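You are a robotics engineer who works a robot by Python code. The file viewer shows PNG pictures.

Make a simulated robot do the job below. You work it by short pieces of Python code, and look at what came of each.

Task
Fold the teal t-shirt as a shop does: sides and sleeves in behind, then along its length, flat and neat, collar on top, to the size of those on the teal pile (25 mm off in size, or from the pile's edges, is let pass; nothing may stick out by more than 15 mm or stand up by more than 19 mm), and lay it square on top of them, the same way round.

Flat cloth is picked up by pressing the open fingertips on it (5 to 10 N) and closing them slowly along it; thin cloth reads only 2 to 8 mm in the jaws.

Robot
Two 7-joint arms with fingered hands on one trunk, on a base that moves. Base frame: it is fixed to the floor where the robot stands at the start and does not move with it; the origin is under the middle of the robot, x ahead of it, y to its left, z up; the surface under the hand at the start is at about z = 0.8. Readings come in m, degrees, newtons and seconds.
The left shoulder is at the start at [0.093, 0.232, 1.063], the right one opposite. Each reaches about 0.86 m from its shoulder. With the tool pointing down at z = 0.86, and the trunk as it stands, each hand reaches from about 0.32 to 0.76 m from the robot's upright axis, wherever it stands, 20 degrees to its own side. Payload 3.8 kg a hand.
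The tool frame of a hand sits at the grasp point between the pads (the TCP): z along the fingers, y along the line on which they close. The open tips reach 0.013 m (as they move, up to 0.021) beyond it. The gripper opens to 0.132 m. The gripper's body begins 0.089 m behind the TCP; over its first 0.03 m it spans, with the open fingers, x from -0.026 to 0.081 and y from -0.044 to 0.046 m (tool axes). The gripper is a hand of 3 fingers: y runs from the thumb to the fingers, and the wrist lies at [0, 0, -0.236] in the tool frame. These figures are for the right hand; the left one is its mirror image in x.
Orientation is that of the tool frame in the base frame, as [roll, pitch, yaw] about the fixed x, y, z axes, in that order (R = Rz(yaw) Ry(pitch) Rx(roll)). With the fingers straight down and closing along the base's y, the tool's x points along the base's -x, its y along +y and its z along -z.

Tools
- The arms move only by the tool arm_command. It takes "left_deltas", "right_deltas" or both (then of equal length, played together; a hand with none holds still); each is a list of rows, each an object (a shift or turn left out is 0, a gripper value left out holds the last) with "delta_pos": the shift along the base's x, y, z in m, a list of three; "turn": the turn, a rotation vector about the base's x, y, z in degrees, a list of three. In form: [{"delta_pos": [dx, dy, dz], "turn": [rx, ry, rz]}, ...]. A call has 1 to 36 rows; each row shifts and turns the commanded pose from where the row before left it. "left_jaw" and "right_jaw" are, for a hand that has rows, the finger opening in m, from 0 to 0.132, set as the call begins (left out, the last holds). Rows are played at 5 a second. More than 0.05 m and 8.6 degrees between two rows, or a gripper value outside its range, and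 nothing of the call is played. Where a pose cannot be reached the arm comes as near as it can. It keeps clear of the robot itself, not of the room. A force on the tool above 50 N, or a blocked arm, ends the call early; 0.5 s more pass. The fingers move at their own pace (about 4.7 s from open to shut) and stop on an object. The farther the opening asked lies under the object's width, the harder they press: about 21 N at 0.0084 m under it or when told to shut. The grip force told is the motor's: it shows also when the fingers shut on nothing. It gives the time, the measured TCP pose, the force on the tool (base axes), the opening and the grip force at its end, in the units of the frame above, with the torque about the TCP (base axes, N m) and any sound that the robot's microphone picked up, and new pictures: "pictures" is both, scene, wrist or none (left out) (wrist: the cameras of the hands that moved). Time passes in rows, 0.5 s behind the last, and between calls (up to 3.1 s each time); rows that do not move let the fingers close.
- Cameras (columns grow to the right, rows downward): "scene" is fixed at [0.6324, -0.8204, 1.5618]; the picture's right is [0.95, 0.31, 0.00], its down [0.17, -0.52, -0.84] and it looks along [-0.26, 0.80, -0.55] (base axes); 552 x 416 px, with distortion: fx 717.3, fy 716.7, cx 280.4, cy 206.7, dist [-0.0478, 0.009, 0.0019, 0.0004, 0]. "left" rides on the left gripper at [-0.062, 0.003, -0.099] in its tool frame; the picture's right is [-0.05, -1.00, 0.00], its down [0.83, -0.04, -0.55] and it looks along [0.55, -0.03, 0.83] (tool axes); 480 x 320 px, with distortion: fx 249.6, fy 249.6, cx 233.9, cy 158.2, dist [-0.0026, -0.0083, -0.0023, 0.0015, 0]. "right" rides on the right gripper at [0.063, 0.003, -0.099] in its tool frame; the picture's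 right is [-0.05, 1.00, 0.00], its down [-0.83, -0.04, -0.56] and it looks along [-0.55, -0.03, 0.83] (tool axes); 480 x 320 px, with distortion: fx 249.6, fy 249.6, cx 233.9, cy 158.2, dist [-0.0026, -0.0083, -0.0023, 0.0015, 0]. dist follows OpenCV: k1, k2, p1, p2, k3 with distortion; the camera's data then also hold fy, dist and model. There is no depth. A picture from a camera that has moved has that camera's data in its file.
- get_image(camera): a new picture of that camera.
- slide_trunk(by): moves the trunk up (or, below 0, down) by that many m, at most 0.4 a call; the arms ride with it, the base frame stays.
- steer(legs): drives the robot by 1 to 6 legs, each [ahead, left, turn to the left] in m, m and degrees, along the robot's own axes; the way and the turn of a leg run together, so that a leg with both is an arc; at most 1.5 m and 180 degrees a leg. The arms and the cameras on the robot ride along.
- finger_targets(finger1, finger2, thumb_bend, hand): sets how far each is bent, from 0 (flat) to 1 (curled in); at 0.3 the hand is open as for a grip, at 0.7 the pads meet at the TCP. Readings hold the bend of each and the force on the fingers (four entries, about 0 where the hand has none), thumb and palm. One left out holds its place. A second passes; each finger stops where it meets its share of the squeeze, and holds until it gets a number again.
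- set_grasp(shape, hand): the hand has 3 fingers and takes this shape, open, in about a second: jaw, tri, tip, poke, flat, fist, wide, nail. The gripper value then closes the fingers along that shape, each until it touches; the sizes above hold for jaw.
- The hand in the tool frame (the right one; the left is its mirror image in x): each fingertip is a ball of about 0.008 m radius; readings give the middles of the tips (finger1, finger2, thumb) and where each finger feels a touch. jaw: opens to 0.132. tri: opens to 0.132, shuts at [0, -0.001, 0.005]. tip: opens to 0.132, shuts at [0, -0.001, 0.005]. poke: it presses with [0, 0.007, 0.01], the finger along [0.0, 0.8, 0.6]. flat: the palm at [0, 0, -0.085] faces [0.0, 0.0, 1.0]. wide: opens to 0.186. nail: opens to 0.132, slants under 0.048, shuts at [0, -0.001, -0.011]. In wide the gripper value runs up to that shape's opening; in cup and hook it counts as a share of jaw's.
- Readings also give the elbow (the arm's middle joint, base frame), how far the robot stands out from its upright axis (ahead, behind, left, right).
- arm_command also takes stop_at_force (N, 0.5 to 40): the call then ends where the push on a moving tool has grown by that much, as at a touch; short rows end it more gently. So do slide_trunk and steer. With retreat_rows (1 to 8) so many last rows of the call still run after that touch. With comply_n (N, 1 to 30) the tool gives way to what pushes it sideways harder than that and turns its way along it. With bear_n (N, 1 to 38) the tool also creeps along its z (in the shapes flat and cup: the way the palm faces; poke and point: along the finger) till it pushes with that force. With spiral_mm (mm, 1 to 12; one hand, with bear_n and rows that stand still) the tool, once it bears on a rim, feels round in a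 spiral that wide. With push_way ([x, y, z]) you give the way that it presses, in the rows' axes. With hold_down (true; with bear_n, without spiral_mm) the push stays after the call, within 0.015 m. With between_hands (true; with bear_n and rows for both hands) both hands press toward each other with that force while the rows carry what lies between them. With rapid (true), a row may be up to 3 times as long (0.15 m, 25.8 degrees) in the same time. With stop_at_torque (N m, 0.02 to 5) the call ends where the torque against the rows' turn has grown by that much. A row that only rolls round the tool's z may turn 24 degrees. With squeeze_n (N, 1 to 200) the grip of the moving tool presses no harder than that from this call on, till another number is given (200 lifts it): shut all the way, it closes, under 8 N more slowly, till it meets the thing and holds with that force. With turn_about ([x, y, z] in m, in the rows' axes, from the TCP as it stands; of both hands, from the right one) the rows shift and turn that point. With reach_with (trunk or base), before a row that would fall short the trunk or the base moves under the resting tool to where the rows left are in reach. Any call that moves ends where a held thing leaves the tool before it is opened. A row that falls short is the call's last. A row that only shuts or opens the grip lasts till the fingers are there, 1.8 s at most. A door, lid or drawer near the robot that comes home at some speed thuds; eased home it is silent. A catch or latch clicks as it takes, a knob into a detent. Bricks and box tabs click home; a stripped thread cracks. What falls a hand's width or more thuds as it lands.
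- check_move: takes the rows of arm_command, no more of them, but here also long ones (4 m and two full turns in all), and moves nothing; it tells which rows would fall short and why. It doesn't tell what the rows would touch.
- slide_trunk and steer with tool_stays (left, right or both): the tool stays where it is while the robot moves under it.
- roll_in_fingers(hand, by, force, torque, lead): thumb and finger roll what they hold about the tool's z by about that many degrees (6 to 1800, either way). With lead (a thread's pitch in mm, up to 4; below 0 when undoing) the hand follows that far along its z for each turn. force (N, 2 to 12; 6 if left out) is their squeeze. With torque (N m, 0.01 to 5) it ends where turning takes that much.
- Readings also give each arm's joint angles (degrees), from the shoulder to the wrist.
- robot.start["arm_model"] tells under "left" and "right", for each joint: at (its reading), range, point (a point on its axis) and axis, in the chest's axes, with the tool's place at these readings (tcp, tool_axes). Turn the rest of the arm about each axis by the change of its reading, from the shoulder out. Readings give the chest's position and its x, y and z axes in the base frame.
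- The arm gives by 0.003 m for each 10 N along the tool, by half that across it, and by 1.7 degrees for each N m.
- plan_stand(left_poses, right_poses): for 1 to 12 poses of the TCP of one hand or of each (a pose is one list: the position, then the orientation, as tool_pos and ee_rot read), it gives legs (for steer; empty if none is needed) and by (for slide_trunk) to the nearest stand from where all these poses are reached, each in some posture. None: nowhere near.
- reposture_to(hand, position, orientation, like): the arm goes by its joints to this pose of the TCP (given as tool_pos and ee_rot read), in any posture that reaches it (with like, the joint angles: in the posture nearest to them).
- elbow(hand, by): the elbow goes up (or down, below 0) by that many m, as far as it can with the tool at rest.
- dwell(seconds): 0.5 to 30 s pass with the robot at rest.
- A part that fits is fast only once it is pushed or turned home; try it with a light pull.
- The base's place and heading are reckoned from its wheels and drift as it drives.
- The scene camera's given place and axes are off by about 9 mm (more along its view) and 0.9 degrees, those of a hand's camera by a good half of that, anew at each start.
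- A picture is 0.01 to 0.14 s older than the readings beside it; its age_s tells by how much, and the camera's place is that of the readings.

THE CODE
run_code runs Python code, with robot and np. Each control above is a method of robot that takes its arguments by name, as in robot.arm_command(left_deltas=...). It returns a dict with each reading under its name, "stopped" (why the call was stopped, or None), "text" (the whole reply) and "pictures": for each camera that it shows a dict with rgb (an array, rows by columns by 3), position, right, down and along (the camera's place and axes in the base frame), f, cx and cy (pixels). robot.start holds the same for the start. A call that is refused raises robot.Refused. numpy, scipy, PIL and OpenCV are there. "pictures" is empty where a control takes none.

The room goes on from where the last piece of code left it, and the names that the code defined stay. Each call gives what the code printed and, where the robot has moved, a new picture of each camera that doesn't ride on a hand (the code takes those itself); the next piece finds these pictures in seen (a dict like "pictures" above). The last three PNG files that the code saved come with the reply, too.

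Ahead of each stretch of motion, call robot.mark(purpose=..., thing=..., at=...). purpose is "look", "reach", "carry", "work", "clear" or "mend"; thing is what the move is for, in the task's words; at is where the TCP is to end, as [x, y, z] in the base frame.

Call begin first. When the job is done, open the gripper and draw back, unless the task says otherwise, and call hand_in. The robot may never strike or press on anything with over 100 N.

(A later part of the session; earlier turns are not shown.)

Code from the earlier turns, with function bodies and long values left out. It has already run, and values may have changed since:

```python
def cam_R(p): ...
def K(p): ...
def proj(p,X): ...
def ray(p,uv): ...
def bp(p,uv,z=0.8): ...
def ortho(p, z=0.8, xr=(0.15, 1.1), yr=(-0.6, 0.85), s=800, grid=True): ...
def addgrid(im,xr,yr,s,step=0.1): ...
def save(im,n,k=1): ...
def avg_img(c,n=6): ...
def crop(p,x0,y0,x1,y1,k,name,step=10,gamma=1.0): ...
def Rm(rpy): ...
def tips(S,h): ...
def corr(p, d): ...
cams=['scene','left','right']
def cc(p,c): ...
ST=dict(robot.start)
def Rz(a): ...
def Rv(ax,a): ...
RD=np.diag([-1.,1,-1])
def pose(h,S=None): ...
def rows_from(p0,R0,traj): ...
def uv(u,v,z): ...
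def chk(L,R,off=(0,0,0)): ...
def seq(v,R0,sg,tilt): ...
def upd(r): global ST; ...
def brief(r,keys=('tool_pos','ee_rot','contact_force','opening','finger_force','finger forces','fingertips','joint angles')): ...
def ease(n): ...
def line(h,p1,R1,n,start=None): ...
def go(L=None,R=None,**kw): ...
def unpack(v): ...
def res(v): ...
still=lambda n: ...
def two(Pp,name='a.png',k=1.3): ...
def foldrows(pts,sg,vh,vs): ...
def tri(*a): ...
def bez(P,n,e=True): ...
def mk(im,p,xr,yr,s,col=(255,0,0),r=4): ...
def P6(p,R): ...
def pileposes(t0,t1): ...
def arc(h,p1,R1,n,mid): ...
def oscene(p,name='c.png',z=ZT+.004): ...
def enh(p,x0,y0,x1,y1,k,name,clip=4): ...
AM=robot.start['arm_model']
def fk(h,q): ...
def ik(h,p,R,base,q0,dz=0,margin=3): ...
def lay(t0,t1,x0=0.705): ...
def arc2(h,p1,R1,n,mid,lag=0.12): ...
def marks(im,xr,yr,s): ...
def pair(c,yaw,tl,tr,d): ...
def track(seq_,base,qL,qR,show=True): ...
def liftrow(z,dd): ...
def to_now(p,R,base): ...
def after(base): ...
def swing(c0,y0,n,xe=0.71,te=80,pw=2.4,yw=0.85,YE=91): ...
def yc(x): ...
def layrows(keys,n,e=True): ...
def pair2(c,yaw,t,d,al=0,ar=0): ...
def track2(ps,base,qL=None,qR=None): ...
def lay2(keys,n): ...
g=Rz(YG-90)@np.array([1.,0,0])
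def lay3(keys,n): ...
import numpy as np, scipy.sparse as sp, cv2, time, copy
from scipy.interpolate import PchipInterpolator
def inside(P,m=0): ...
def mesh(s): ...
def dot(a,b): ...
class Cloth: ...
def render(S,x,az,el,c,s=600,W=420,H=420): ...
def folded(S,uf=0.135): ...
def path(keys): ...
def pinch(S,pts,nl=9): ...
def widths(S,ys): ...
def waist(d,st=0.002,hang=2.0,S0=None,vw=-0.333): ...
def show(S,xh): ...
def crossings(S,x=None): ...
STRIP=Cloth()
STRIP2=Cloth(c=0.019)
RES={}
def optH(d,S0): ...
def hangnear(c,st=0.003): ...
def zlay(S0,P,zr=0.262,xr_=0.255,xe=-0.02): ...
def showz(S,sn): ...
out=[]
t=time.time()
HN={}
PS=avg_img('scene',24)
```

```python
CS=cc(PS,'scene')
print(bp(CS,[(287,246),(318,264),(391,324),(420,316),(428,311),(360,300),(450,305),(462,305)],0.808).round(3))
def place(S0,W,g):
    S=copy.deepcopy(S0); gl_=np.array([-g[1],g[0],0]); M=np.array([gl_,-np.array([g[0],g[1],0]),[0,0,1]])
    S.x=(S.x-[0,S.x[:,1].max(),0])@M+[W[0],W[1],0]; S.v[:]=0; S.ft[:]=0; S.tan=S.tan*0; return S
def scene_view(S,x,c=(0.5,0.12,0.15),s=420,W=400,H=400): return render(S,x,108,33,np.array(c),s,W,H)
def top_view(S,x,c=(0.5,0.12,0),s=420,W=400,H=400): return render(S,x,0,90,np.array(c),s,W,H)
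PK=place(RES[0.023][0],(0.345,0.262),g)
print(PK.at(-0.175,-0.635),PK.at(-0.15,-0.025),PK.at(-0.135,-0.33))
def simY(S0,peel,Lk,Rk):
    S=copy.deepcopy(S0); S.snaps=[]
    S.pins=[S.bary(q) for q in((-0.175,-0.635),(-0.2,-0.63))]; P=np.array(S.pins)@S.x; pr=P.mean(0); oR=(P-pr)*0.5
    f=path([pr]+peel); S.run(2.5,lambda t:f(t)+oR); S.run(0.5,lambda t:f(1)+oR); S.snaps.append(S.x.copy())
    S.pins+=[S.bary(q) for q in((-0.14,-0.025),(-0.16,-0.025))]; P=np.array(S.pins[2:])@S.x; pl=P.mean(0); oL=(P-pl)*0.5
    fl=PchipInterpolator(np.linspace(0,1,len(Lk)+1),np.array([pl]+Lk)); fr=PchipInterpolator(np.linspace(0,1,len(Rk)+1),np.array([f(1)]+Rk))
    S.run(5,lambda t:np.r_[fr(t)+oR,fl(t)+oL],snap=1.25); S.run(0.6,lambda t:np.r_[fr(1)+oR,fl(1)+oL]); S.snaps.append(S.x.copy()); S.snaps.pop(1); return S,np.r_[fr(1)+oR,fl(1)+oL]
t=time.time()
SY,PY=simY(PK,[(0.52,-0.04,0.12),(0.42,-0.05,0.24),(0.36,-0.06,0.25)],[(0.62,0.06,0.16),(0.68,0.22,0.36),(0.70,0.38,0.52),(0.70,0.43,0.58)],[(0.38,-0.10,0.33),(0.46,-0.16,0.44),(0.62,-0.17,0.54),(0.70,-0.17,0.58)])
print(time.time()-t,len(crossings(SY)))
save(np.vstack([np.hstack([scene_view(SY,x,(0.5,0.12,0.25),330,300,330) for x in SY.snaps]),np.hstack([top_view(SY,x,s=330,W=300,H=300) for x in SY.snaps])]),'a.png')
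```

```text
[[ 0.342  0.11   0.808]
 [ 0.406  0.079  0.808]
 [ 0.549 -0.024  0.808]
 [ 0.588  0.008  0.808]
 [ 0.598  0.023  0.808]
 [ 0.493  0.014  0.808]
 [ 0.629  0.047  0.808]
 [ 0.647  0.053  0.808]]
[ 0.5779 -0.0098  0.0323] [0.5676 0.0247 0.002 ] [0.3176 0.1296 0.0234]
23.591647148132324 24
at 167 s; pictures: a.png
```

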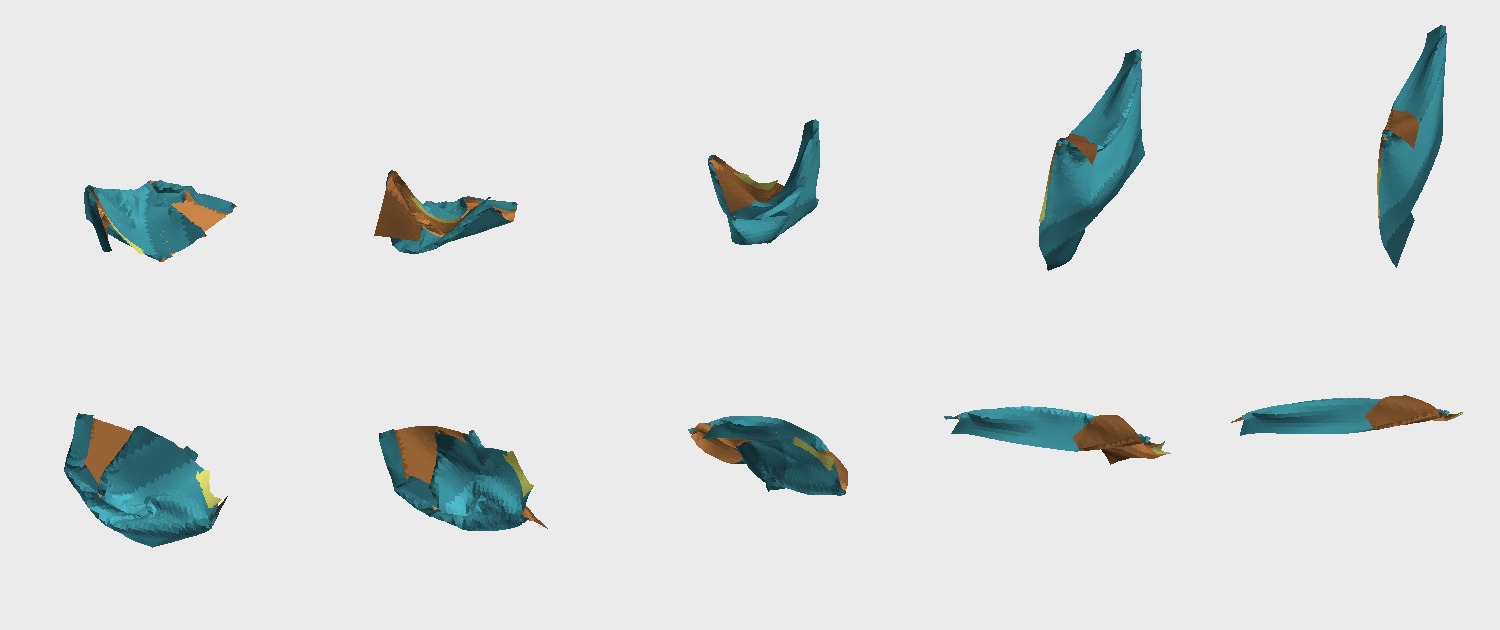

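```python
t=time.time()
SY,PY=simY(PK,[(0.53,0.02,0.10),(0.44,0.06,0.18),(0.38,0.08,0.21)],[(0.62,0.03,0.14),(0.68,0.18,0.36),(0.70,0.37,0.52),(0.70,0.43,0.58)],[(0.36,0.03,0.33),(0.42,-0.10,0.46),(0.60,-0.17,0.55),(0.70,-0.17,0.58)])
print(time.time()-t,len(crossings(SY)))
def top2(S,x,s=400,W=300,H=300):
    im=top_view(S,x,s=s,W=W,H=H); q=S.bary((-0.15,-0.025))@x; cv2.circle(im,(int(W/2-(q[1]-0.12)*s),int(H/2-(q[0]-0.5)*s)),5,(255,0,0),2); return im
save(np.vstack([np.hstack([scene_view(SY,x,(0.5,0.12,0.25),360,300,330) for x in SY.snaps]),np.hstack([top2(SY,x) for x in SY.snaps])]),'a.png')
```

```text
27.537711143493652 39
at 167 s; pictures: a.png
```

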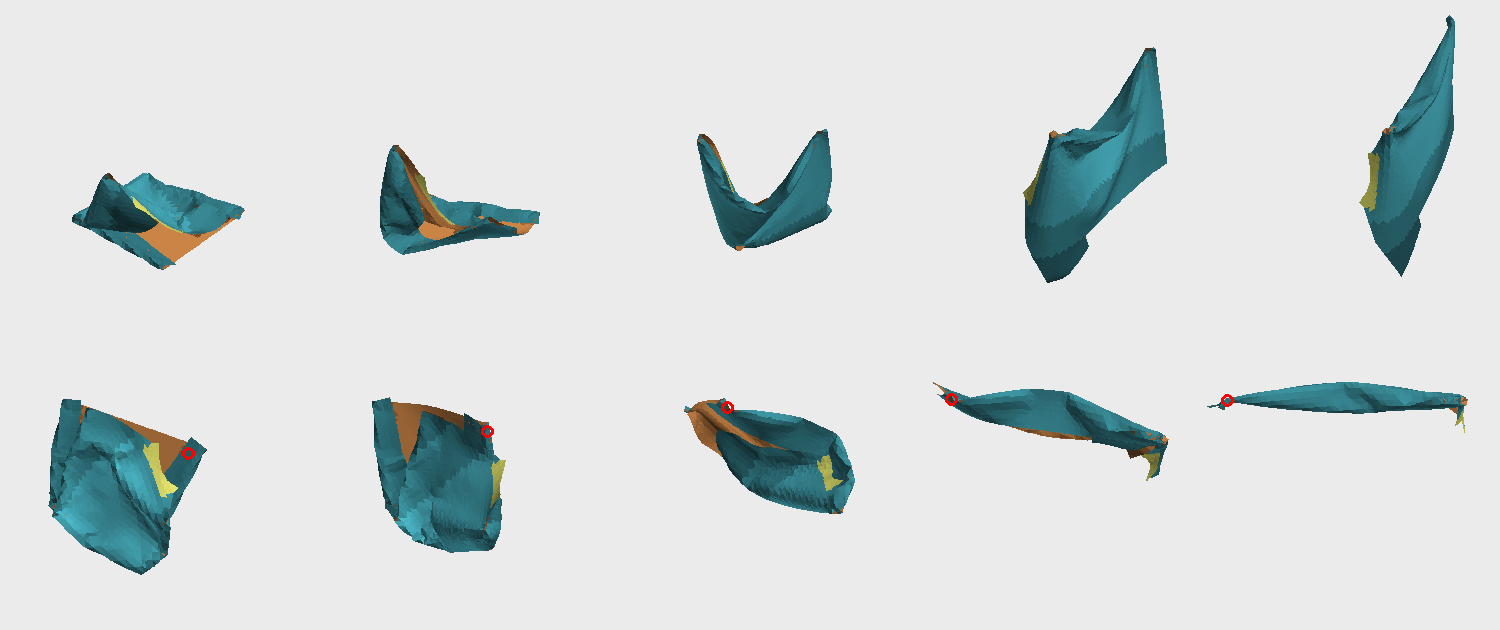

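```python
def T_(yaw,tx=0,ty=0):
    # tool down at yaw; fingers leaning toward +x by tx and toward +y by ty
    return Rv([0,1,0],-tx)@Rv([1,0,0],ty)@Rz(yaw)@RD
print(T_(0,30)[:,2],T_(0,0,30)[:,2])
A_=np.array
print('--- close waist grip')
L=[(A_([0.5,0.3,0.95]),T_(35)),(A_([0.55,0.07,0.9]),T_(0)),(A_([0.55,0.07,0.818]),T_(0))]
R=[(A_([0.38,0.08,0.95]),T_(35)),(A_([0.40,0.07,0.9]),T_(0)),(A_([0.40,0.07,0.818]),T_(0))]
for z,tl_,tr_ in((0.95,15,0),(1.08,32,-2),(1.2,48,-3)):
    a,b=pair([0.475,0.07,z],0,tl_,tr_,0.15); L.append(a); R.append(b)
chk(L,R)
print('--- shoulder, peel, hem, lift, lay')
L=[(A_([0.45,0.36,0.93]),T_(60)),(A_([0.55,0.33,0.98]),T_(20)),(A_([0.55,0.33,0.98]),T_(20)),(A_([0.55,0.33,0.98]),T_(20)),(A_([0.575,0.02,0.92]),T_(-23)),(A_([0.575,0.015,0.818]),T_(-23))]
R=[(A_([0.37,0.11,0.93]),T_(85)),(A_([0.54,-0.01,0.9]),T_(141)),(A_([0.54,-0.01,0.818]),T_(141)),(A_([0.38,0.08,1.02]),T_(110,0,30)),(A_([0.38,0.08,1.02]),T_(110,0,30)),(A_([0.38,0.08,1.02]),T_(110,0,30))]
for pl,yl,tl_,pr,yr_,tr_,ty in(((0.62,0.03,0.95),-10,10,(0.37,0.03,1.12),105,15,25),((0.68,0.18,1.13),30,35,(0.44,-0.10,1.22),100,35,15),((0.72,0.35,1.26),70,55,(0.62,-0.19,1.28),92,55,5),((0.745,0.40,1.30),90,62,(0.745,-0.20,1.30),90,62,0),((0.73,0.40,1.22),90,55,(0.73,-0.20,1.22),90,55,0),((0.55,0.40,1.04),90,30,(0.55,-0.20,1.04),90,30,0),((0.36,0.40,0.85),90,0,(0.36,-0.20,0.85),90,0,0)):
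    L.append((A_(pl),T_(yl,tl_))); R.append((A_(pr),T_(yr_,tr_,ty)))
chk(L,R)
```

```text
[ 0.5    0.    -0.866] [ 0.     0.5   -0.866]
--- close waist grip
every row is in reach
left fingertips at the last pose, as now bent (base frame): [[0.562, 0.076, 1.185], [0.538, 0.075, 1.187], [0.55, 0.064, 1.203]]
right fingertips at the last pose, as now bent (base frame): [[0.388, 0.078, 1.195], [0.412, 0.079, 1.195], [0.4, 0.063, 1.196]]
--- shoulder, peel, hem, lift, lay
every row is in reach
left fingertips at the last pose, as now bent (base frame): [[0.345, 0.412, 0.844], [0.347, 0.388, 0.845], [0.366, 0.4, 0.847]]
right fingertips at the last pose, as now bent (base frame): [[0.353, -0.212, 0.845], [0.352, -0.188, 0.845], [0.368, -0.2, 0.847]]
at 167 s; pictures: scene
```

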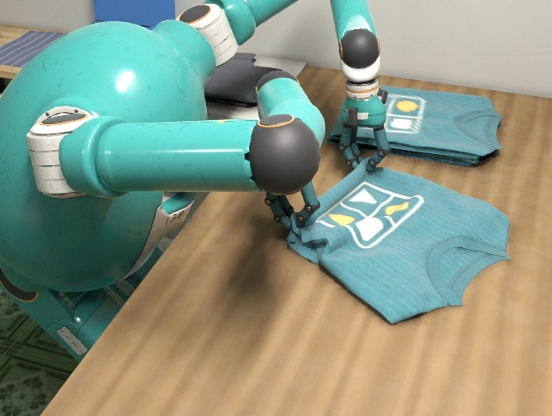

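```python
for d in(0.13,0.11,0.08):
    print('--- d',d)
    chk([(A_([0.5,0.3,0.95]),T_(35)),(A_([0.40+d,0.07,0.9]),T_(0)),(A_([0.40+d,0.07,0.818]),T_(0))],[(A_([0.38,0.08,0.95]),T_(35)),(A_([0.40,0.07,0.9]),T_(0)),(A_([0.40,0.07,0.818]),T_(0))])
for yl in(90,-90):
    print('--- second lift, left yaw',yl)
    L=[(A_([0.5,0.38,0.92]),T_((71+yl)/2))]; R=[(A_([0.5,-0.05,0.92]),T_(85))]
    for x,z,t in((0.63,0.818,0),(0.58,0.95,10),(0.55,1.15,35),(0.58,1.34,60),(0.47,1.22,45),(0.35,1.10,25),(0.42,1.05,20),(0.55,0.9,8),(0.62,0.83,0)):
        L.append((A_([x,0.40,z]),T_(yl,t))); R.append((A_([x,-0.21,z]),T_(90,t)))
    chk(L,R)
```

```text
--- d 0.13
every row is in reach
left fingertips at the last pose, as now bent (base frame): [[0.542, 0.085, 0.812], [0.518, 0.083, 0.813], [0.53, 0.064, 0.815]]
right fingertips at the last pose, as now bent (base frame): [[0.388, 0.077, 0.813], [0.412, 0.078, 0.813], [0.4, 0.062, 0.815]]
--- d 0.11
every row is in reach
left fingertips at the last pose, as now bent (base frame): [[0.522, 0.085, 0.812], [0.498, 0.083, 0.813], [0.51, 0.064, 0.815]]
right fingertips at the last pose, as now bent (base frame): [[0.388, 0.077, 0.813], [0.412, 0.078, 0.813], [0.4, 0.062, 0.815]]
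--- d 0.08
every row is in reach
left fingertips at the last pose, as now bent (base frame): [[0.492, 0.085, 0.812], [0.468, 0.083, 0.813], [0.48, 0.064, 0.815]]
right fingertips at the last pose, as now bent (base frame): [[0.388, 0.077, 0.813], [0.412, 0.078, 0.813], [0.4, 0.062, 0.815]]
--- second lift, left yaw 90
every row is in reach
left fingertips at the last pose, as now bent (base frame): [[0.605, 0.412, 0.824], [0.607, 0.388, 0.825], [0.626, 0.4, 0.827]]
right fingertips at the last pose, as now bent (base frame): [[0.613, -0.222, 0.825], [0.612, -0.198, 0.825], [0.628, -0.21, 0.827]]
--- second lift, left yaw -90
every row is in reach
left fingertips at the last pose, as now bent (base frame): [[0.635, 0.388, 0.824], [0.633, 0.412, 0.825], [0.614, 0.4, 0.827]]
right fingertips at the last pose, as now bent (base frame): [[0.613, -0.222, 0.825], [0.612, -0.198, 0.825], [0.628, -0.21, 0.827]]
at 167 s; pictures: scene
```

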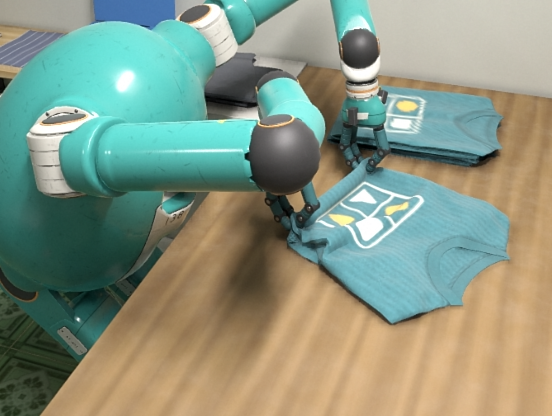

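```python
pl,Rl=pose('left'); pr,Rr=pose('right')
tR=A_([0.538,-0.010,0.885]); tL=A_([0.56,0.29,0.99])
robot.mark(purpose='mend',thing='teal t-shirt: near shoulder corner, to refold the splayed sides',at=[0.538,-0.010,0.818])
L=[(pl,Rl)]*3+arc2('left',tL,T_(20),14,[pl+[0,0,0.11]],0.3)
R=[(pr,Rr)]*3+arc2('right',tR,T_(141),14,[pr+[0.0,0,0.11],tR+[-0.03,0.02,0.06]],0.3)
r=go(L,R,left_jaw=0.05,right_jaw=0.05); brief(r)
PK1={c:avg_img(c,5) for c in cams}; CK1={c:cc(PK1[c],c) for c in cams}
two(PK1,'a.png',1.6)
xr=(0.42,0.70); yr=(-0.12,0.16); s=2200
save(np.hstack([ortho(CK1['right'],0.812,xr,yr,s),ortho(CK1['scene'],0.812,xr,yr,s)]),'b.png')
```

```text
t 171.5 stopped None base [-0.0005, 0.1219, 0.3] chest [0.0445, 0.1221, 1.05]
  left tool_pos [0.5602, 0.2902, 0.9901]; ee_rot [179.8, -0.5, -160.1]; contact_force [0.3, 0.3, 0.3]; opening 0.0508; finger_force 0.0; finger forces [0.1, 0.0, 0.0, 0.0, 0.0, 0.0]; fingertips [[-0.0122, 0.0334, 0.0048], [0.0125, 0.0329, 0.0054], [0.0007, -0.0339, 0.0034]]; joint angles [140.3, 61.8, -93.3, 82.7, -65.0, 93.2, -21.2]
  right tool_pos [0.5384, -0.0101, 0.8848]; ee_rot [-180.0, -0.2, -38.9]; contact_force [0.1, -0.2, -0.7]; opening 0.051; finger_force 0.1; finger forces [0.0, 0.0, 0.0, 0.1, 0.0, 0.1]; fingertips [[0.0123, 0.0337, 0.0049], [-0.0117, 0.0334, 0.0042], [-0.0004, -0.0339, 0.0038]]; joint angles [118.8, 59.8, -75.7, 95.5, 99.1, -91.5, -168.4]
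at 171 s; pictures: scene, a.png, b.png
```

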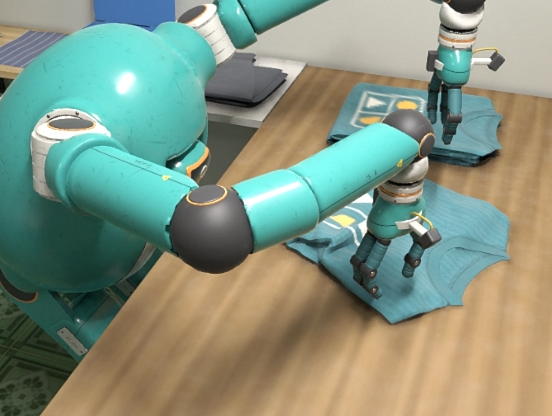

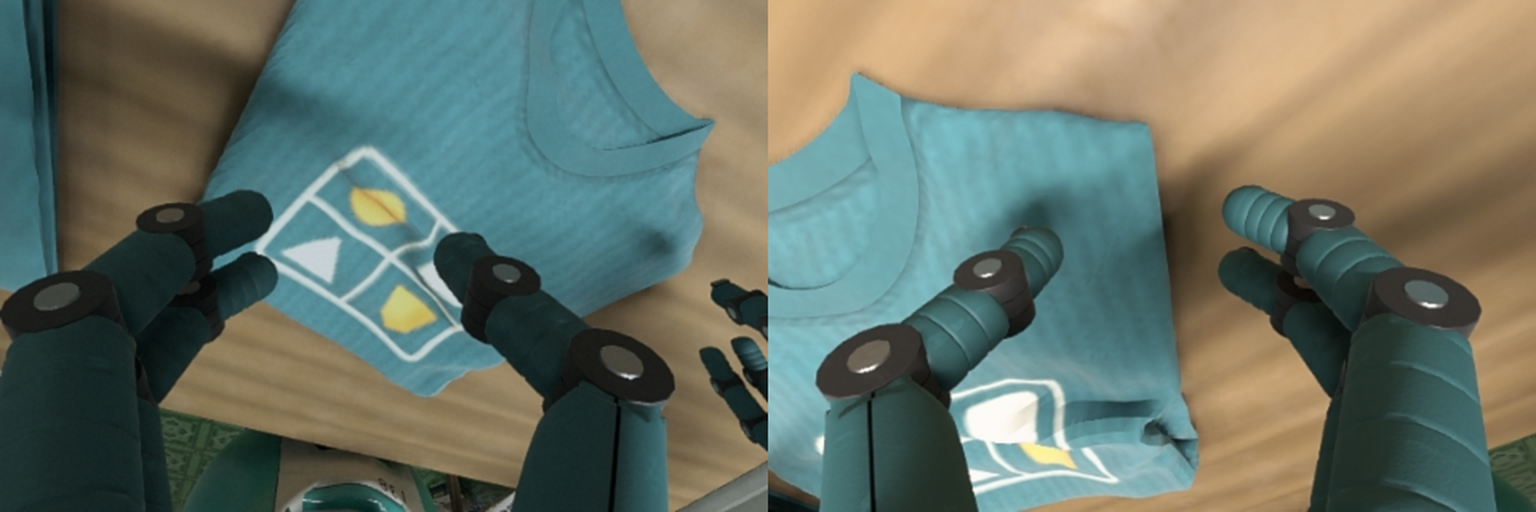

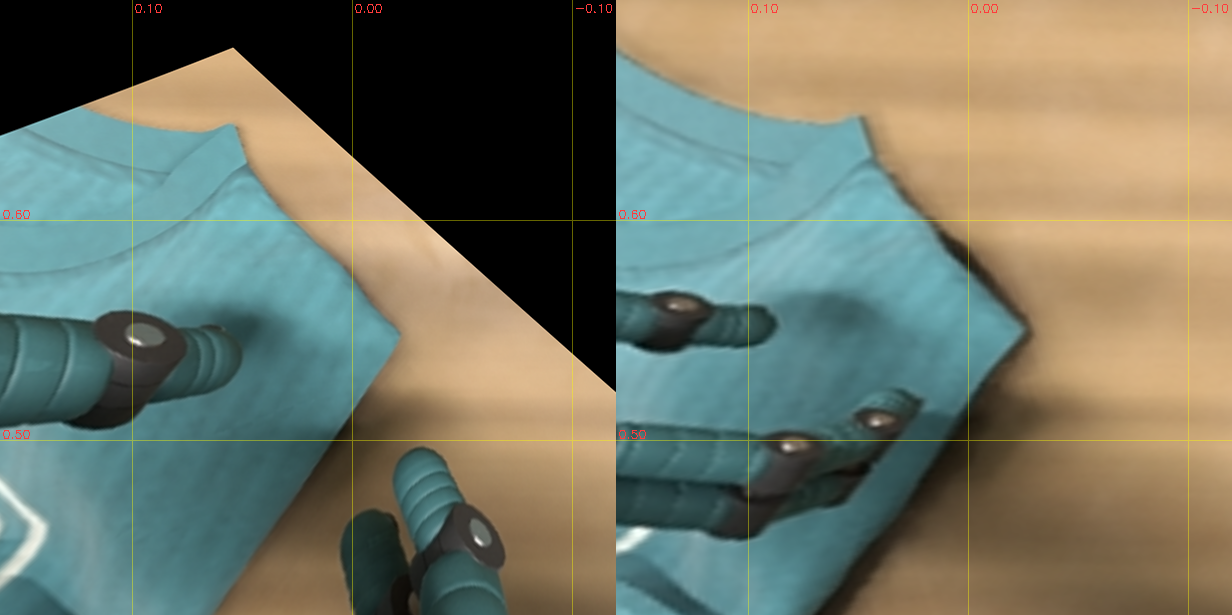

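```python
print(AM['right']['range'],AM['left']['range'])
robot.mark(purpose='reach',thing='teal t-shirt: near shoulder corner',at=[0.533,-0.0135,0.818])
r=go(None,line('right',[0.533,-0.0135,0.828],T_(141),4))
r=upd(robot.arm_command(right_deltas=still(6),bear_n=7)); brief(r,('tool_pos','contact_force','finger forces'))
r=upd(robot.arm_command(right_deltas=still(12),right_jaw=0,bear_n=7)); brief(r)
Pq=avg_img('right',4); save(Pq['rgb'],'a.png',2)
```

```text
[[-66.0, 170.0], [-23.0, 147.0], [-147.0, 147.0], [2.0, 144.0], [-164.0, 164.0], [-115.0, 115.0], [-172.0, 172.0]] [[-66.0, 170.0], [-23.0, 147.0], [-147.0, 147.0], [2.0, 144.0], [-164.0, 164.0], [-115.0, 115.0], [-172.0, 172.0]]
t 174.0 stopped None base [-0.0005, 0.1219, 0.3] chest [0.0441, 0.1221, 1.0501]
  left tool_pos [0.5597, 0.2903, 0.9902]; contact_force [0.6, 0.6, 0.8]; finger forces [0.0, 0.0, 0.0, 0.0, 0.1, 0.0]
  right tool_pos [0.5333, -0.0125, 0.8187]; contact_force [-0.2, 0.0, 6.2]; finger forces [0.0, 0.0, 0.0, 0.0, 0.0, 0.0]
t 179.8 stopped None base [-0.0005, 0.1219, 0.3] chest [0.0443, 0.1222, 1.05]
  left tool_pos [0.5595, 0.2904, 0.9905]; ee_rot [179.8, -0.3, -160.1]; contact_force [0.3, 0.4, 0.2]; opening 0.0508; finger_force 0.1; finger forces [0.0, 0.0, 0.0, 0.0, 0.0, 0.0]; fingertips [[-0.0122, 0.0334, 0.0048], [0.0125, 0.0329, 0.0054], [0.0007, -0.0339, 0.0034]]; joint angles [140.3, 62.0, -93.3, 83.0, -65.1, 93.2, -21.0]
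  right tool_pos [0.5334, -0.0123, 0.8176]; ee_rot [-179.6, 0.0, -39.1]; contact_force [1.6, 0.3, 6.2]; opening 0.0052; finger_force 20.7; finger forces [0.0, 0.1, 0.1, 0.1, 0.0, 0.0]; fingertips [[0.0122, -0.0001, 0.0045], [-0.0118, 0.0007, 0.0037], [0.0003, -0.0162, 0.0024]]; joint angles [111.6, 59.4, -77.0, 98.3, 93.2, -85.4, -166.8]
at 180 s; pictures: scene, a.png
```

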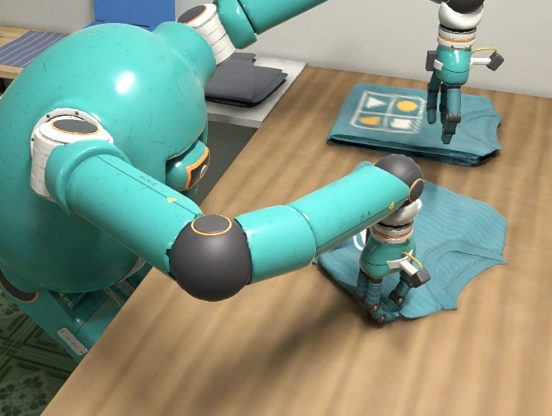

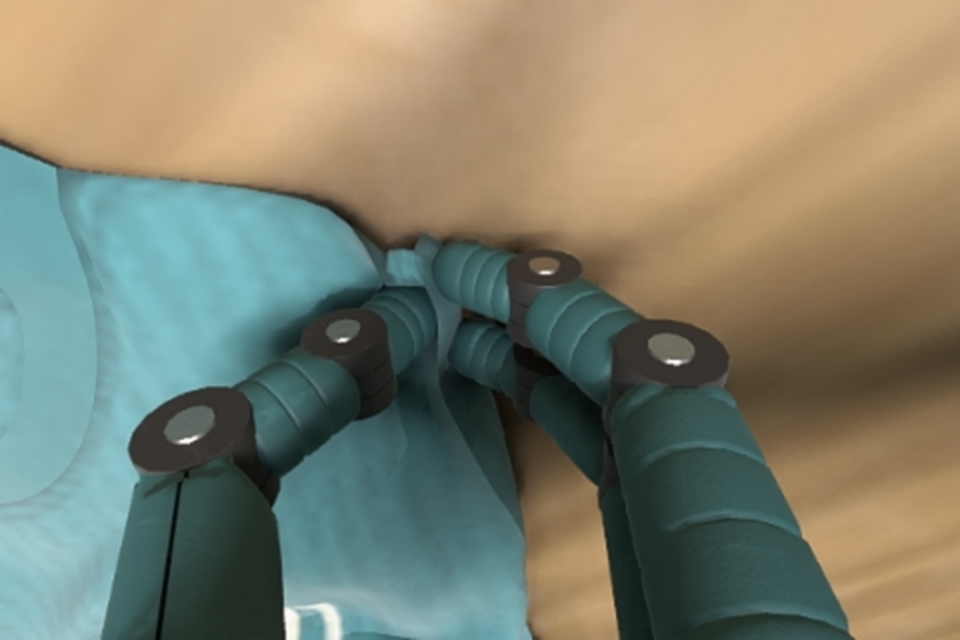

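```python
pr,Rr=pose('right'); tR=A_([0.385,0.075,1.02])
robot.mark(purpose='mend',thing='teal t-shirt: peel the top half off the hem corner',at=tR.tolist())
r=go(None,arc2('right',tR,T_(110,0,28),16,[pr+[-0.005,0.01,0.11]],0.3)); brief(r)
PK2={c:avg_img(c,5) for c in cams}; CK2={c:cc(PK2[c],c) for c in cams}
two(PK2,'a.png',1.6); save(PK2['scene']['rgb'],'c.png',2)
xr=(0.40,0.75); yr=(-0.08,0.36); s=1500
save(np.hstack([ortho(CK2['left'],0.812,xr,yr,s),ortho(CK2['scene'],0.812,xr,yr,s)]),'b.png')
```

```text
t 183.5 stopped None base [-0.0005, 0.1219, 0.3] chest [0.0441, 0.1221, 1.0508]
  left tool_pos [0.5597, 0.2904, 0.9904]; ee_rot [179.8, -0.3, -160.0]; contact_force [0.7, 0.5, 0.9]; opening 0.0508; finger_force 0.0; finger forces [0.0, 0.0, 0.0, 0.0, 0.1, 0.0]; fingertips [[-0.0122, 0.0334, 0.0048], [0.0125, 0.0329, 0.0054], [0.0007, -0.0339, 0.0034]]; joint angles [140.2, 62.0, -93.4, 83.0, -65.1, 93.1, -21.0]
  right tool_pos [0.3839, 0.075, 1.0168]; ee_rot [-170.1, 26.3, -67.7]; contact_force [0.9, 0.3, -0.9]; opening 0.0044; finger_force 21.1; finger forces [0.0, 0.0, 0.0, 0.0, 0.1, 0.0]; fingertips [[0.0122, -0.0014, 0.0045], [-0.012, 0.0004, 0.0027], [0.0, -0.0152, 0.0028]]; joint angles [122.4, 73.7, -57.9, 123.7, 119.9, -74.9, -116.8]
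at 188 s; pictures: scene, a.png, c.png, b.png
```

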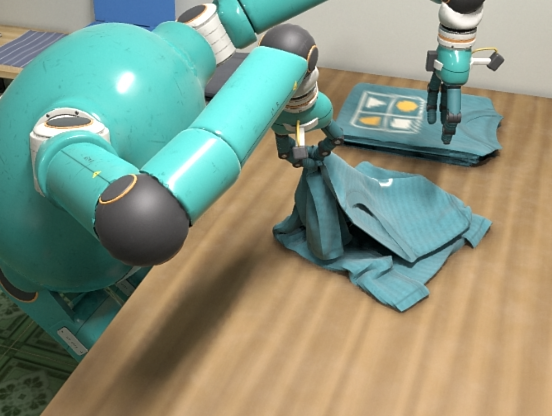

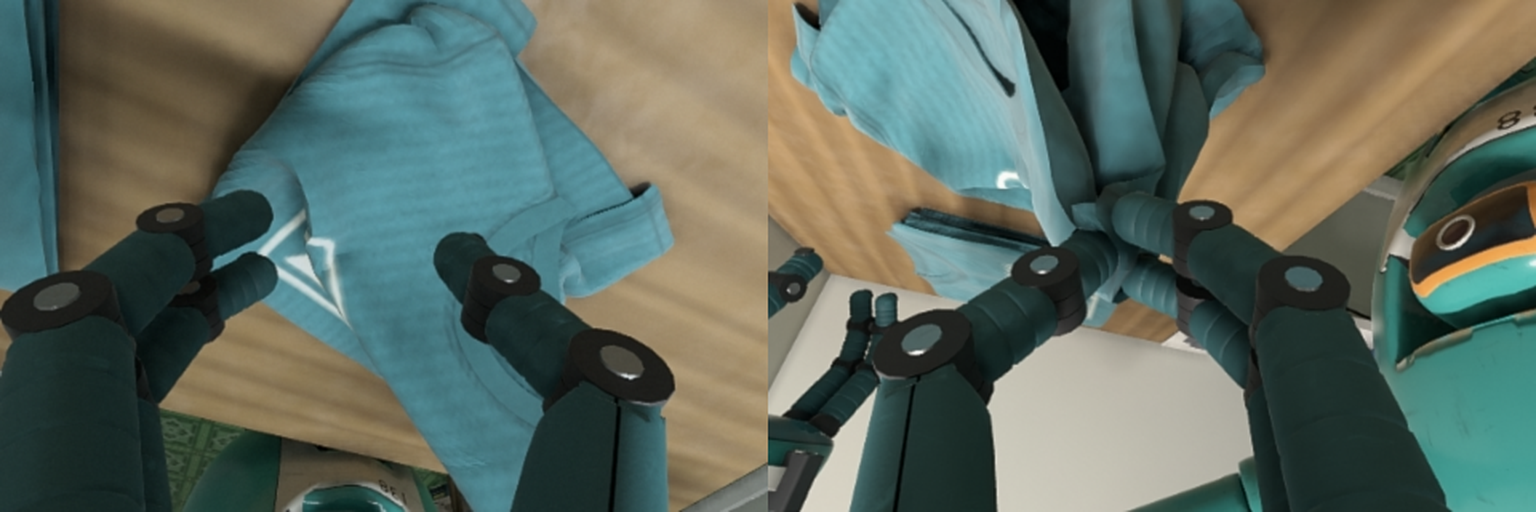

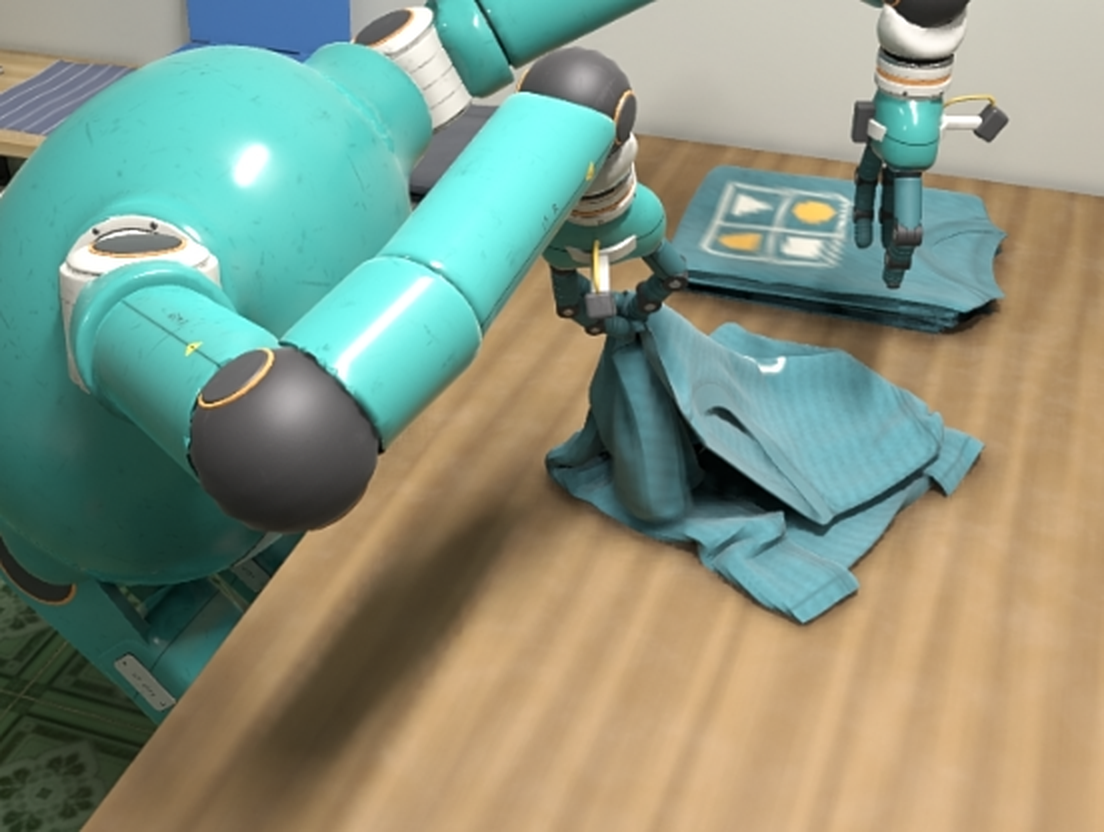

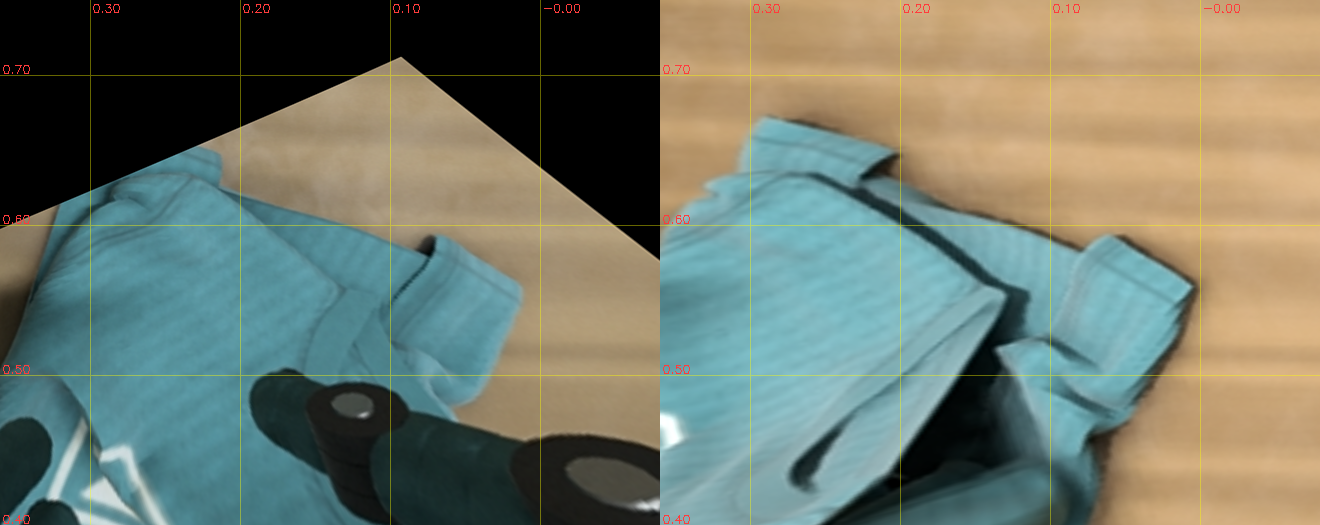

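```python
BASE2=(-0.0005,0.1219,0.3)
def segd(a,b,c,d):
    s=np.linspace(0,1,25)[:,None]; return np.linalg.norm((a+(b-a)*s)[:,None]-(c+(d-c)*s)[None],axis=2).min()
def caps(h,p,R,el):
    sx=1 if h=='right' else -1; w=p-R[:,2]*0.236; T=lambda x,y,z:p+R@A_([sx*x,y,z])
    return [(el,w,0.052),(w,T(0,0,-0.10),0.044),(T(0,-0.055,-0.06),T(0,0.055,-0.06),0.022),(T(0,0,-0.06),p,0.015),(T(0.02,0,-0.12),T(0.075,0,-0.11),0.018),(T(-0.04,0,-0.11),T(-0.04,0,-0.15),0.022)]
def clear(L,R,base=BASE2,qL=None,qR=None,step=1,show=True):
    qL=A_(ST['left_joint angles']) if qL is None else qL; qR=A_(ST['right_joint angles']) if qR is None else qR; o=[]
    for (pl,Rl),(pr,Rr) in list(zip(L,R))[step-1::step]:
        qL,eL,elL=ik('left',pl,Rl,base,qL); qR,eR,elR=ik('right',pr,Rr,base,qR)
        m=min((segd(a,b,c,d)-r1-r2,i,j) for i,(a,b,r1) in enumerate(caps('left',pl,Rl,elL)) for j,(c,d,r2) in enumerate(caps('right',pr,Rr,elR)))
        if show: print(pl.round(2),pr.round(2),'gap',round(m[0],3),m[1:],'err',round(eL,1),round(eR,1),qL.round(),qR.round(),elL.round(2))
    return qL,qR
tL=A_([0.531,0.019,0.885]); tR=A_([0.355,0.045,1.02])
L=arc2('left',tL,T_(-22),12,[A_([0.60,0.06,1.0])],0.0); R=line('right',tR,T_(110,0,30),12)
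clear(L+[(tL-[0,0,0.067],T_(-22))]*2,R+R[-1:]*2,step=2); chk(L,R)
```

```text
[0.57 0.24 0.99] [0.38 0.07 1.02] gap 0.151 (5, 2) err 0.0 0.0 [141.  54. -92.  78. -65.  93. -23.] [ 122.   75.  -57.  125.  121.  -75. -117.] [0.37 0.46 1.2 ]
[0.57 0.17 0.99] [0.38 0.07 1.02] gap 0.111 (5, 2) err 0.0 0.0 [140.  43. -91.  70. -65.  93. -27.] [ 122.   76.  -57.  126.  121.  -74. -117.] [0.38 0.4  1.2 ]
[0.57 0.11 0.97] [0.37 0.06 1.02] gap 0.083 (5, 2) err 0.0 0.0 [140.  33. -90.  63. -65.  92. -33.] [ 121.   78.  -56.  128.  122.  -74. -117.] [0.39 0.34 1.18]
[0.56 0.06 0.94] [0.36 0.05 1.02] gap 0.067 (5, 2) err 0.0 0.0 [138.  26. -90.  59. -67.  90. -39.] [ 121.   80.  -55.  129.  123.  -73. -118.] [0.39 0.31 1.17]
[0.55 0.03 0.91] [0.36 0.05 1.02] gap 0.056 (5, 2) err 0.0 0.0 [137.  23. -90.  61. -68.  87. -42.] [ 121.   82.  -54.  130.  124.  -73. -118.] [0.4  0.29 1.15]
[0.53 0.02 0.88] [0.36 0.04 1.02] gap 0.041 (0, 2) err 0.0 0.0 [135.  22. -90.  64. -70.  84. -43.] [ 120.   83.  -54.  131.  125.  -72. -118.] [0.4  0.29 1.14]
[0.53 0.02 0.82] [0.36 0.04 1.02] gap 0.034 (0, 2) err 0.0 0.0 [130.  20. -93.  66. -73.  78. -42.] [ 120.   83.  -54.  131.  125.  -72. -118.] [0.4  0.28 1.11]
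every row is in reach
left fingertips at the last pose, as now bent (base frame): [[0.555, 0.045, 0.88], [0.533, 0.054, 0.88], [0.518, -0.013, 0.881]]
right fingertips at the last pose, as now bent (base frame): [[0.36, 0.037, 1.011], [0.351, 0.055, 1.022], [0.369, 0.05, 1.019]]
at 188 s; pictures: scene
```

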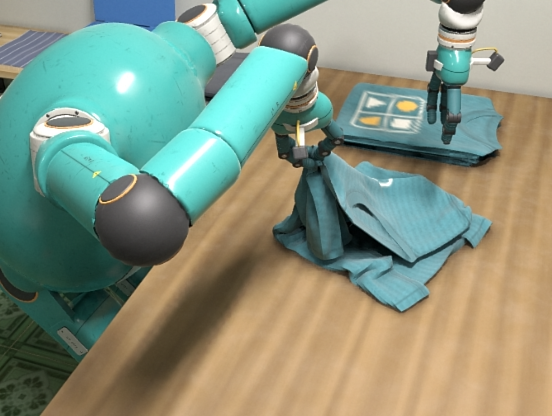

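```python
robot.mark(purpose='reach',thing='teal t-shirt: near hem corner',at=[0.531,0.019,0.818])
r=go(L,R); brief(r)
PK3={c:avg_img(c,5) for c in ('left','scene')}; CK3={c:cc(PK3[c],c) for c in PK3}
save(PK3['left']['rgb'],'a.png',2)
xr=(0.44,0.66); yr=(-0.06,0.18); s=2500
ims=[ortho(CK3[c],0.812,xr,yr,s) for c in('left','scene')]
pl,Rl=pose('left')
for im in ims:
    for q in ST['left_fingertips']: mk(im,pl+Rl@A_(q),xr,yr,s,r=20)
save(np.hstack(ims),'b.png')
```

```text
t 190.7 stopped None base [-0.0005, 0.1219, 0.3] chest [0.0444, 0.122, 1.05]
  left tool_pos [0.5307, 0.0184, 0.8847]; ee_rot [-179.8, 0.2, 157.7]; contact_force [0.2, 0.4, 1.3]; opening 0.0508; finger_force 0.2; finger forces [0.1, 0.0, 0.0, 0.0, 0.1, 0.0]; fingertips [[-0.0122, 0.0334, 0.0048], [0.0125, 0.0329, 0.0054], [0.0007, -0.0339, 0.0034]]; joint angles [134.4, 21.9, -89.4, 64.1, -70.6, 84.4, -43.6]
  right tool_pos [0.3552, 0.0445, 1.0196]; ee_rot [-168.8, 28.2, -66.9]; contact_force [1.1, 0.6, -0.4]; opening 0.0044; finger_force 20.7; finger forces [0.0, 0.1, 0.1, 0.1, 0.0, 0.0]; fingertips [[0.0122, -0.0014, 0.0045], [-0.012, 0.0004, 0.0027], [0.0, -0.0152, 0.0028]]; joint angles [120.6, 83.1, -55.0, 130.6, 125.0, -72.0, -119.5]
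at 192 s; pictures: scene, a.png, b.png
```

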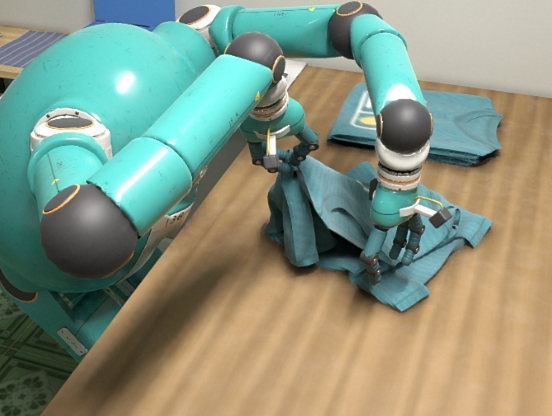

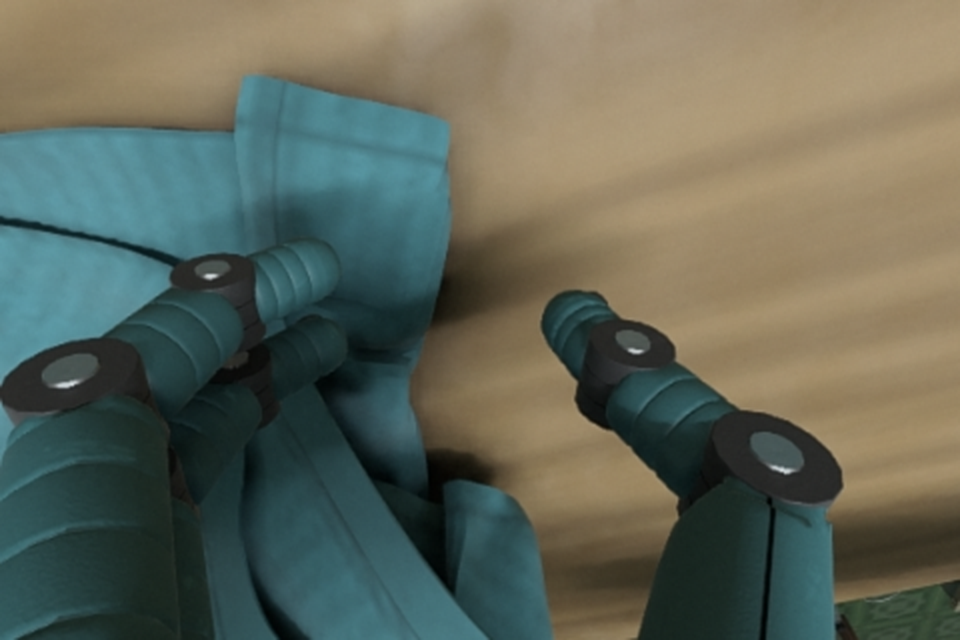

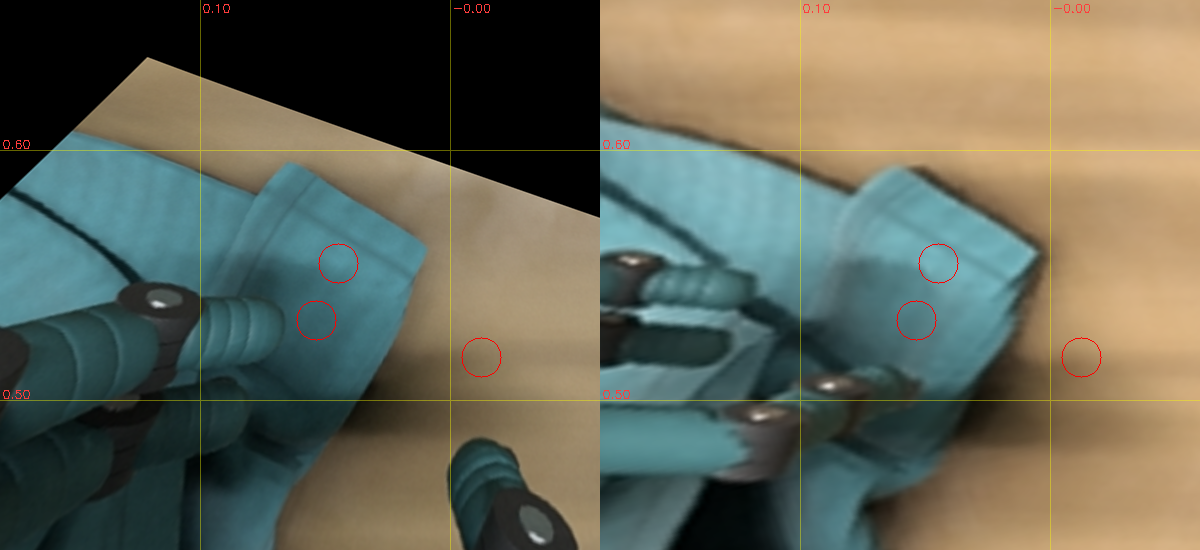

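```python
r=go(line('left',[0.531,0.019,0.828],T_(-22),4),None)
r=upd(robot.arm_command(left_deltas=still(6),bear_n=7)); brief(r,('tool_pos','contact_force'))
r=upd(robot.arm_command(left_deltas=still(12),left_jaw=0,bear_n=7)); brief(r)
Pq=avg_img('left',4); save(Pq['rgb'],'a.png',2)
```

```text
t 194.1 stopped None base [-0.0005, 0.1219, 0.3] chest [0.0441, 0.1222, 1.0501]
  left tool_pos [0.5321, 0.0192, 0.8209]; contact_force [0.4, 1.1, 6.3]
  right tool_pos [0.3551, 0.0448, 1.0196]; contact_force [1.0, 0.7, -0.4]
t 199.9 stopped None base [-0.0005, 0.1219, 0.3] chest [0.044, 0.1221, 1.0501]
  left tool_pos [0.5312, 0.0188, 0.8194]; ee_rot [179.9, 0.1, 158.3]; contact_force [0.5, -0.6, 7.4]; opening 0.0; finger_force 21.2; finger forces [0.1, 0.0, 0.0, 0.1, 0.1, 0.0]; fingertips [[-0.0118, 0.0039, 0.0038], [0.0118, 0.0008, 0.0038], [0.0003, 0.0045, 0.001]]; joint angles [128.9, 20.0, -92.0, 64.8, -74.4, 79.1, -41.9]
  right tool_pos [0.355, 0.0447, 1.0197]; ee_rot [-168.8, 28.1, -66.9]; contact_force [1.7, 0.4, -0.5]; opening 0.0044; finger_force 21.4; finger forces [0.1, 0.0, 0.0, 0.0, 0.0, 0.0]; fingertips [[0.0122, -0.0014, 0.0045], [-0.012, 0.0004, 0.0027], [0.0, -0.0152, 0.0028]]; joint angles [120.6, 83.1, -55.1, 130.5, 124.9, -72.1, -119.5]
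at 200 s; pictures: scene, a.png
```

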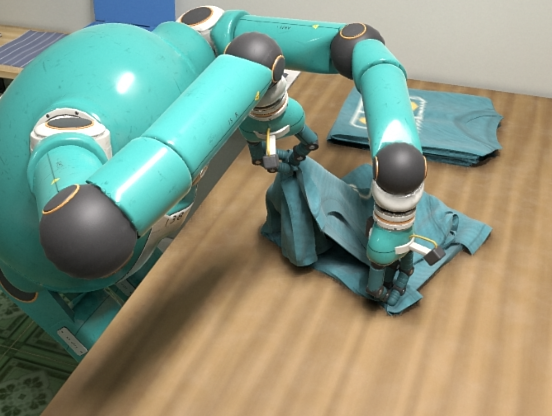

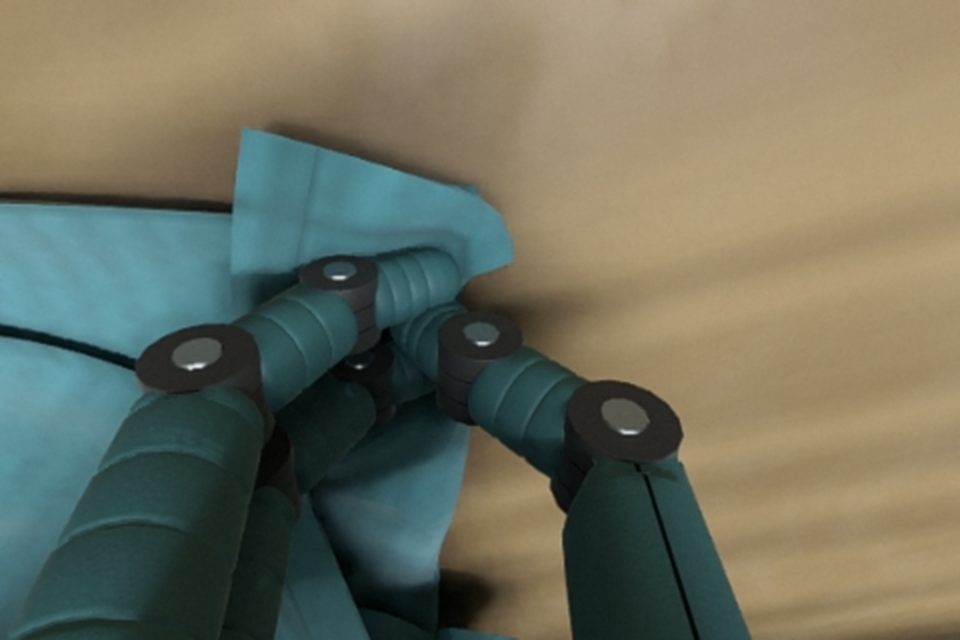

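```python
pl,Rl=pose('left')
robot.mark(purpose='mend',thing='teal t-shirt: lift by its near corners to open it',at=[0.54,0.02,0.865])
r=go(line('left',pl+[0.006,0,0.045],Rl,5),None); brief(r)
Pq=avg_img('left',4); save(Pq['rgb'],'a.png',2); Pq=avg_img('scene',4); crop(Pq,320,200,480,330,6,'b.png')
```

```text
t 201.5 stopped None base [-0.0005, 0.1219, 0.3] chest [0.0445, 0.1221, 1.05]
  left tool_pos [0.5371, 0.0199, 0.8613]; ee_rot [179.8, -0.2, 158.3]; contact_force [0.1, 0.3, 0.8]; opening 0.0; finger_force 20.9; finger forces [0.1, 0.0, 0.1, 0.0, 0.0, 0.0]; fingertips [[-0.0119, 0.0027, 0.0029], [0.0118, 0.0008, 0.0038], [0.0007, 0.0051, 0.0011]]; joint angles [132.0, 20.6, -89.8, 62.4, -72.3, 83.6, -43.9]
  right tool_pos [0.3555, 0.0447, 1.0196]; ee_rot [-168.8, 28.1, -66.9]; contact_force [1.4, 0.6, -0.4]; opening 0.0044; finger_force 20.8; finger forces [0.1, 0.0, 0.1, 0.0, 0.1, 0.0]; fingertips [[0.0122, -0.0014, 0.0045], [-0.012, 0.0004, 0.0027], [0.0, -0.0152, 0.0028]]; joint angles [120.6, 83.1, -55.0, 130.5, 125.0, -72.1, -119.5]
at 202 s; pictures: scene, a.png, b.png
```

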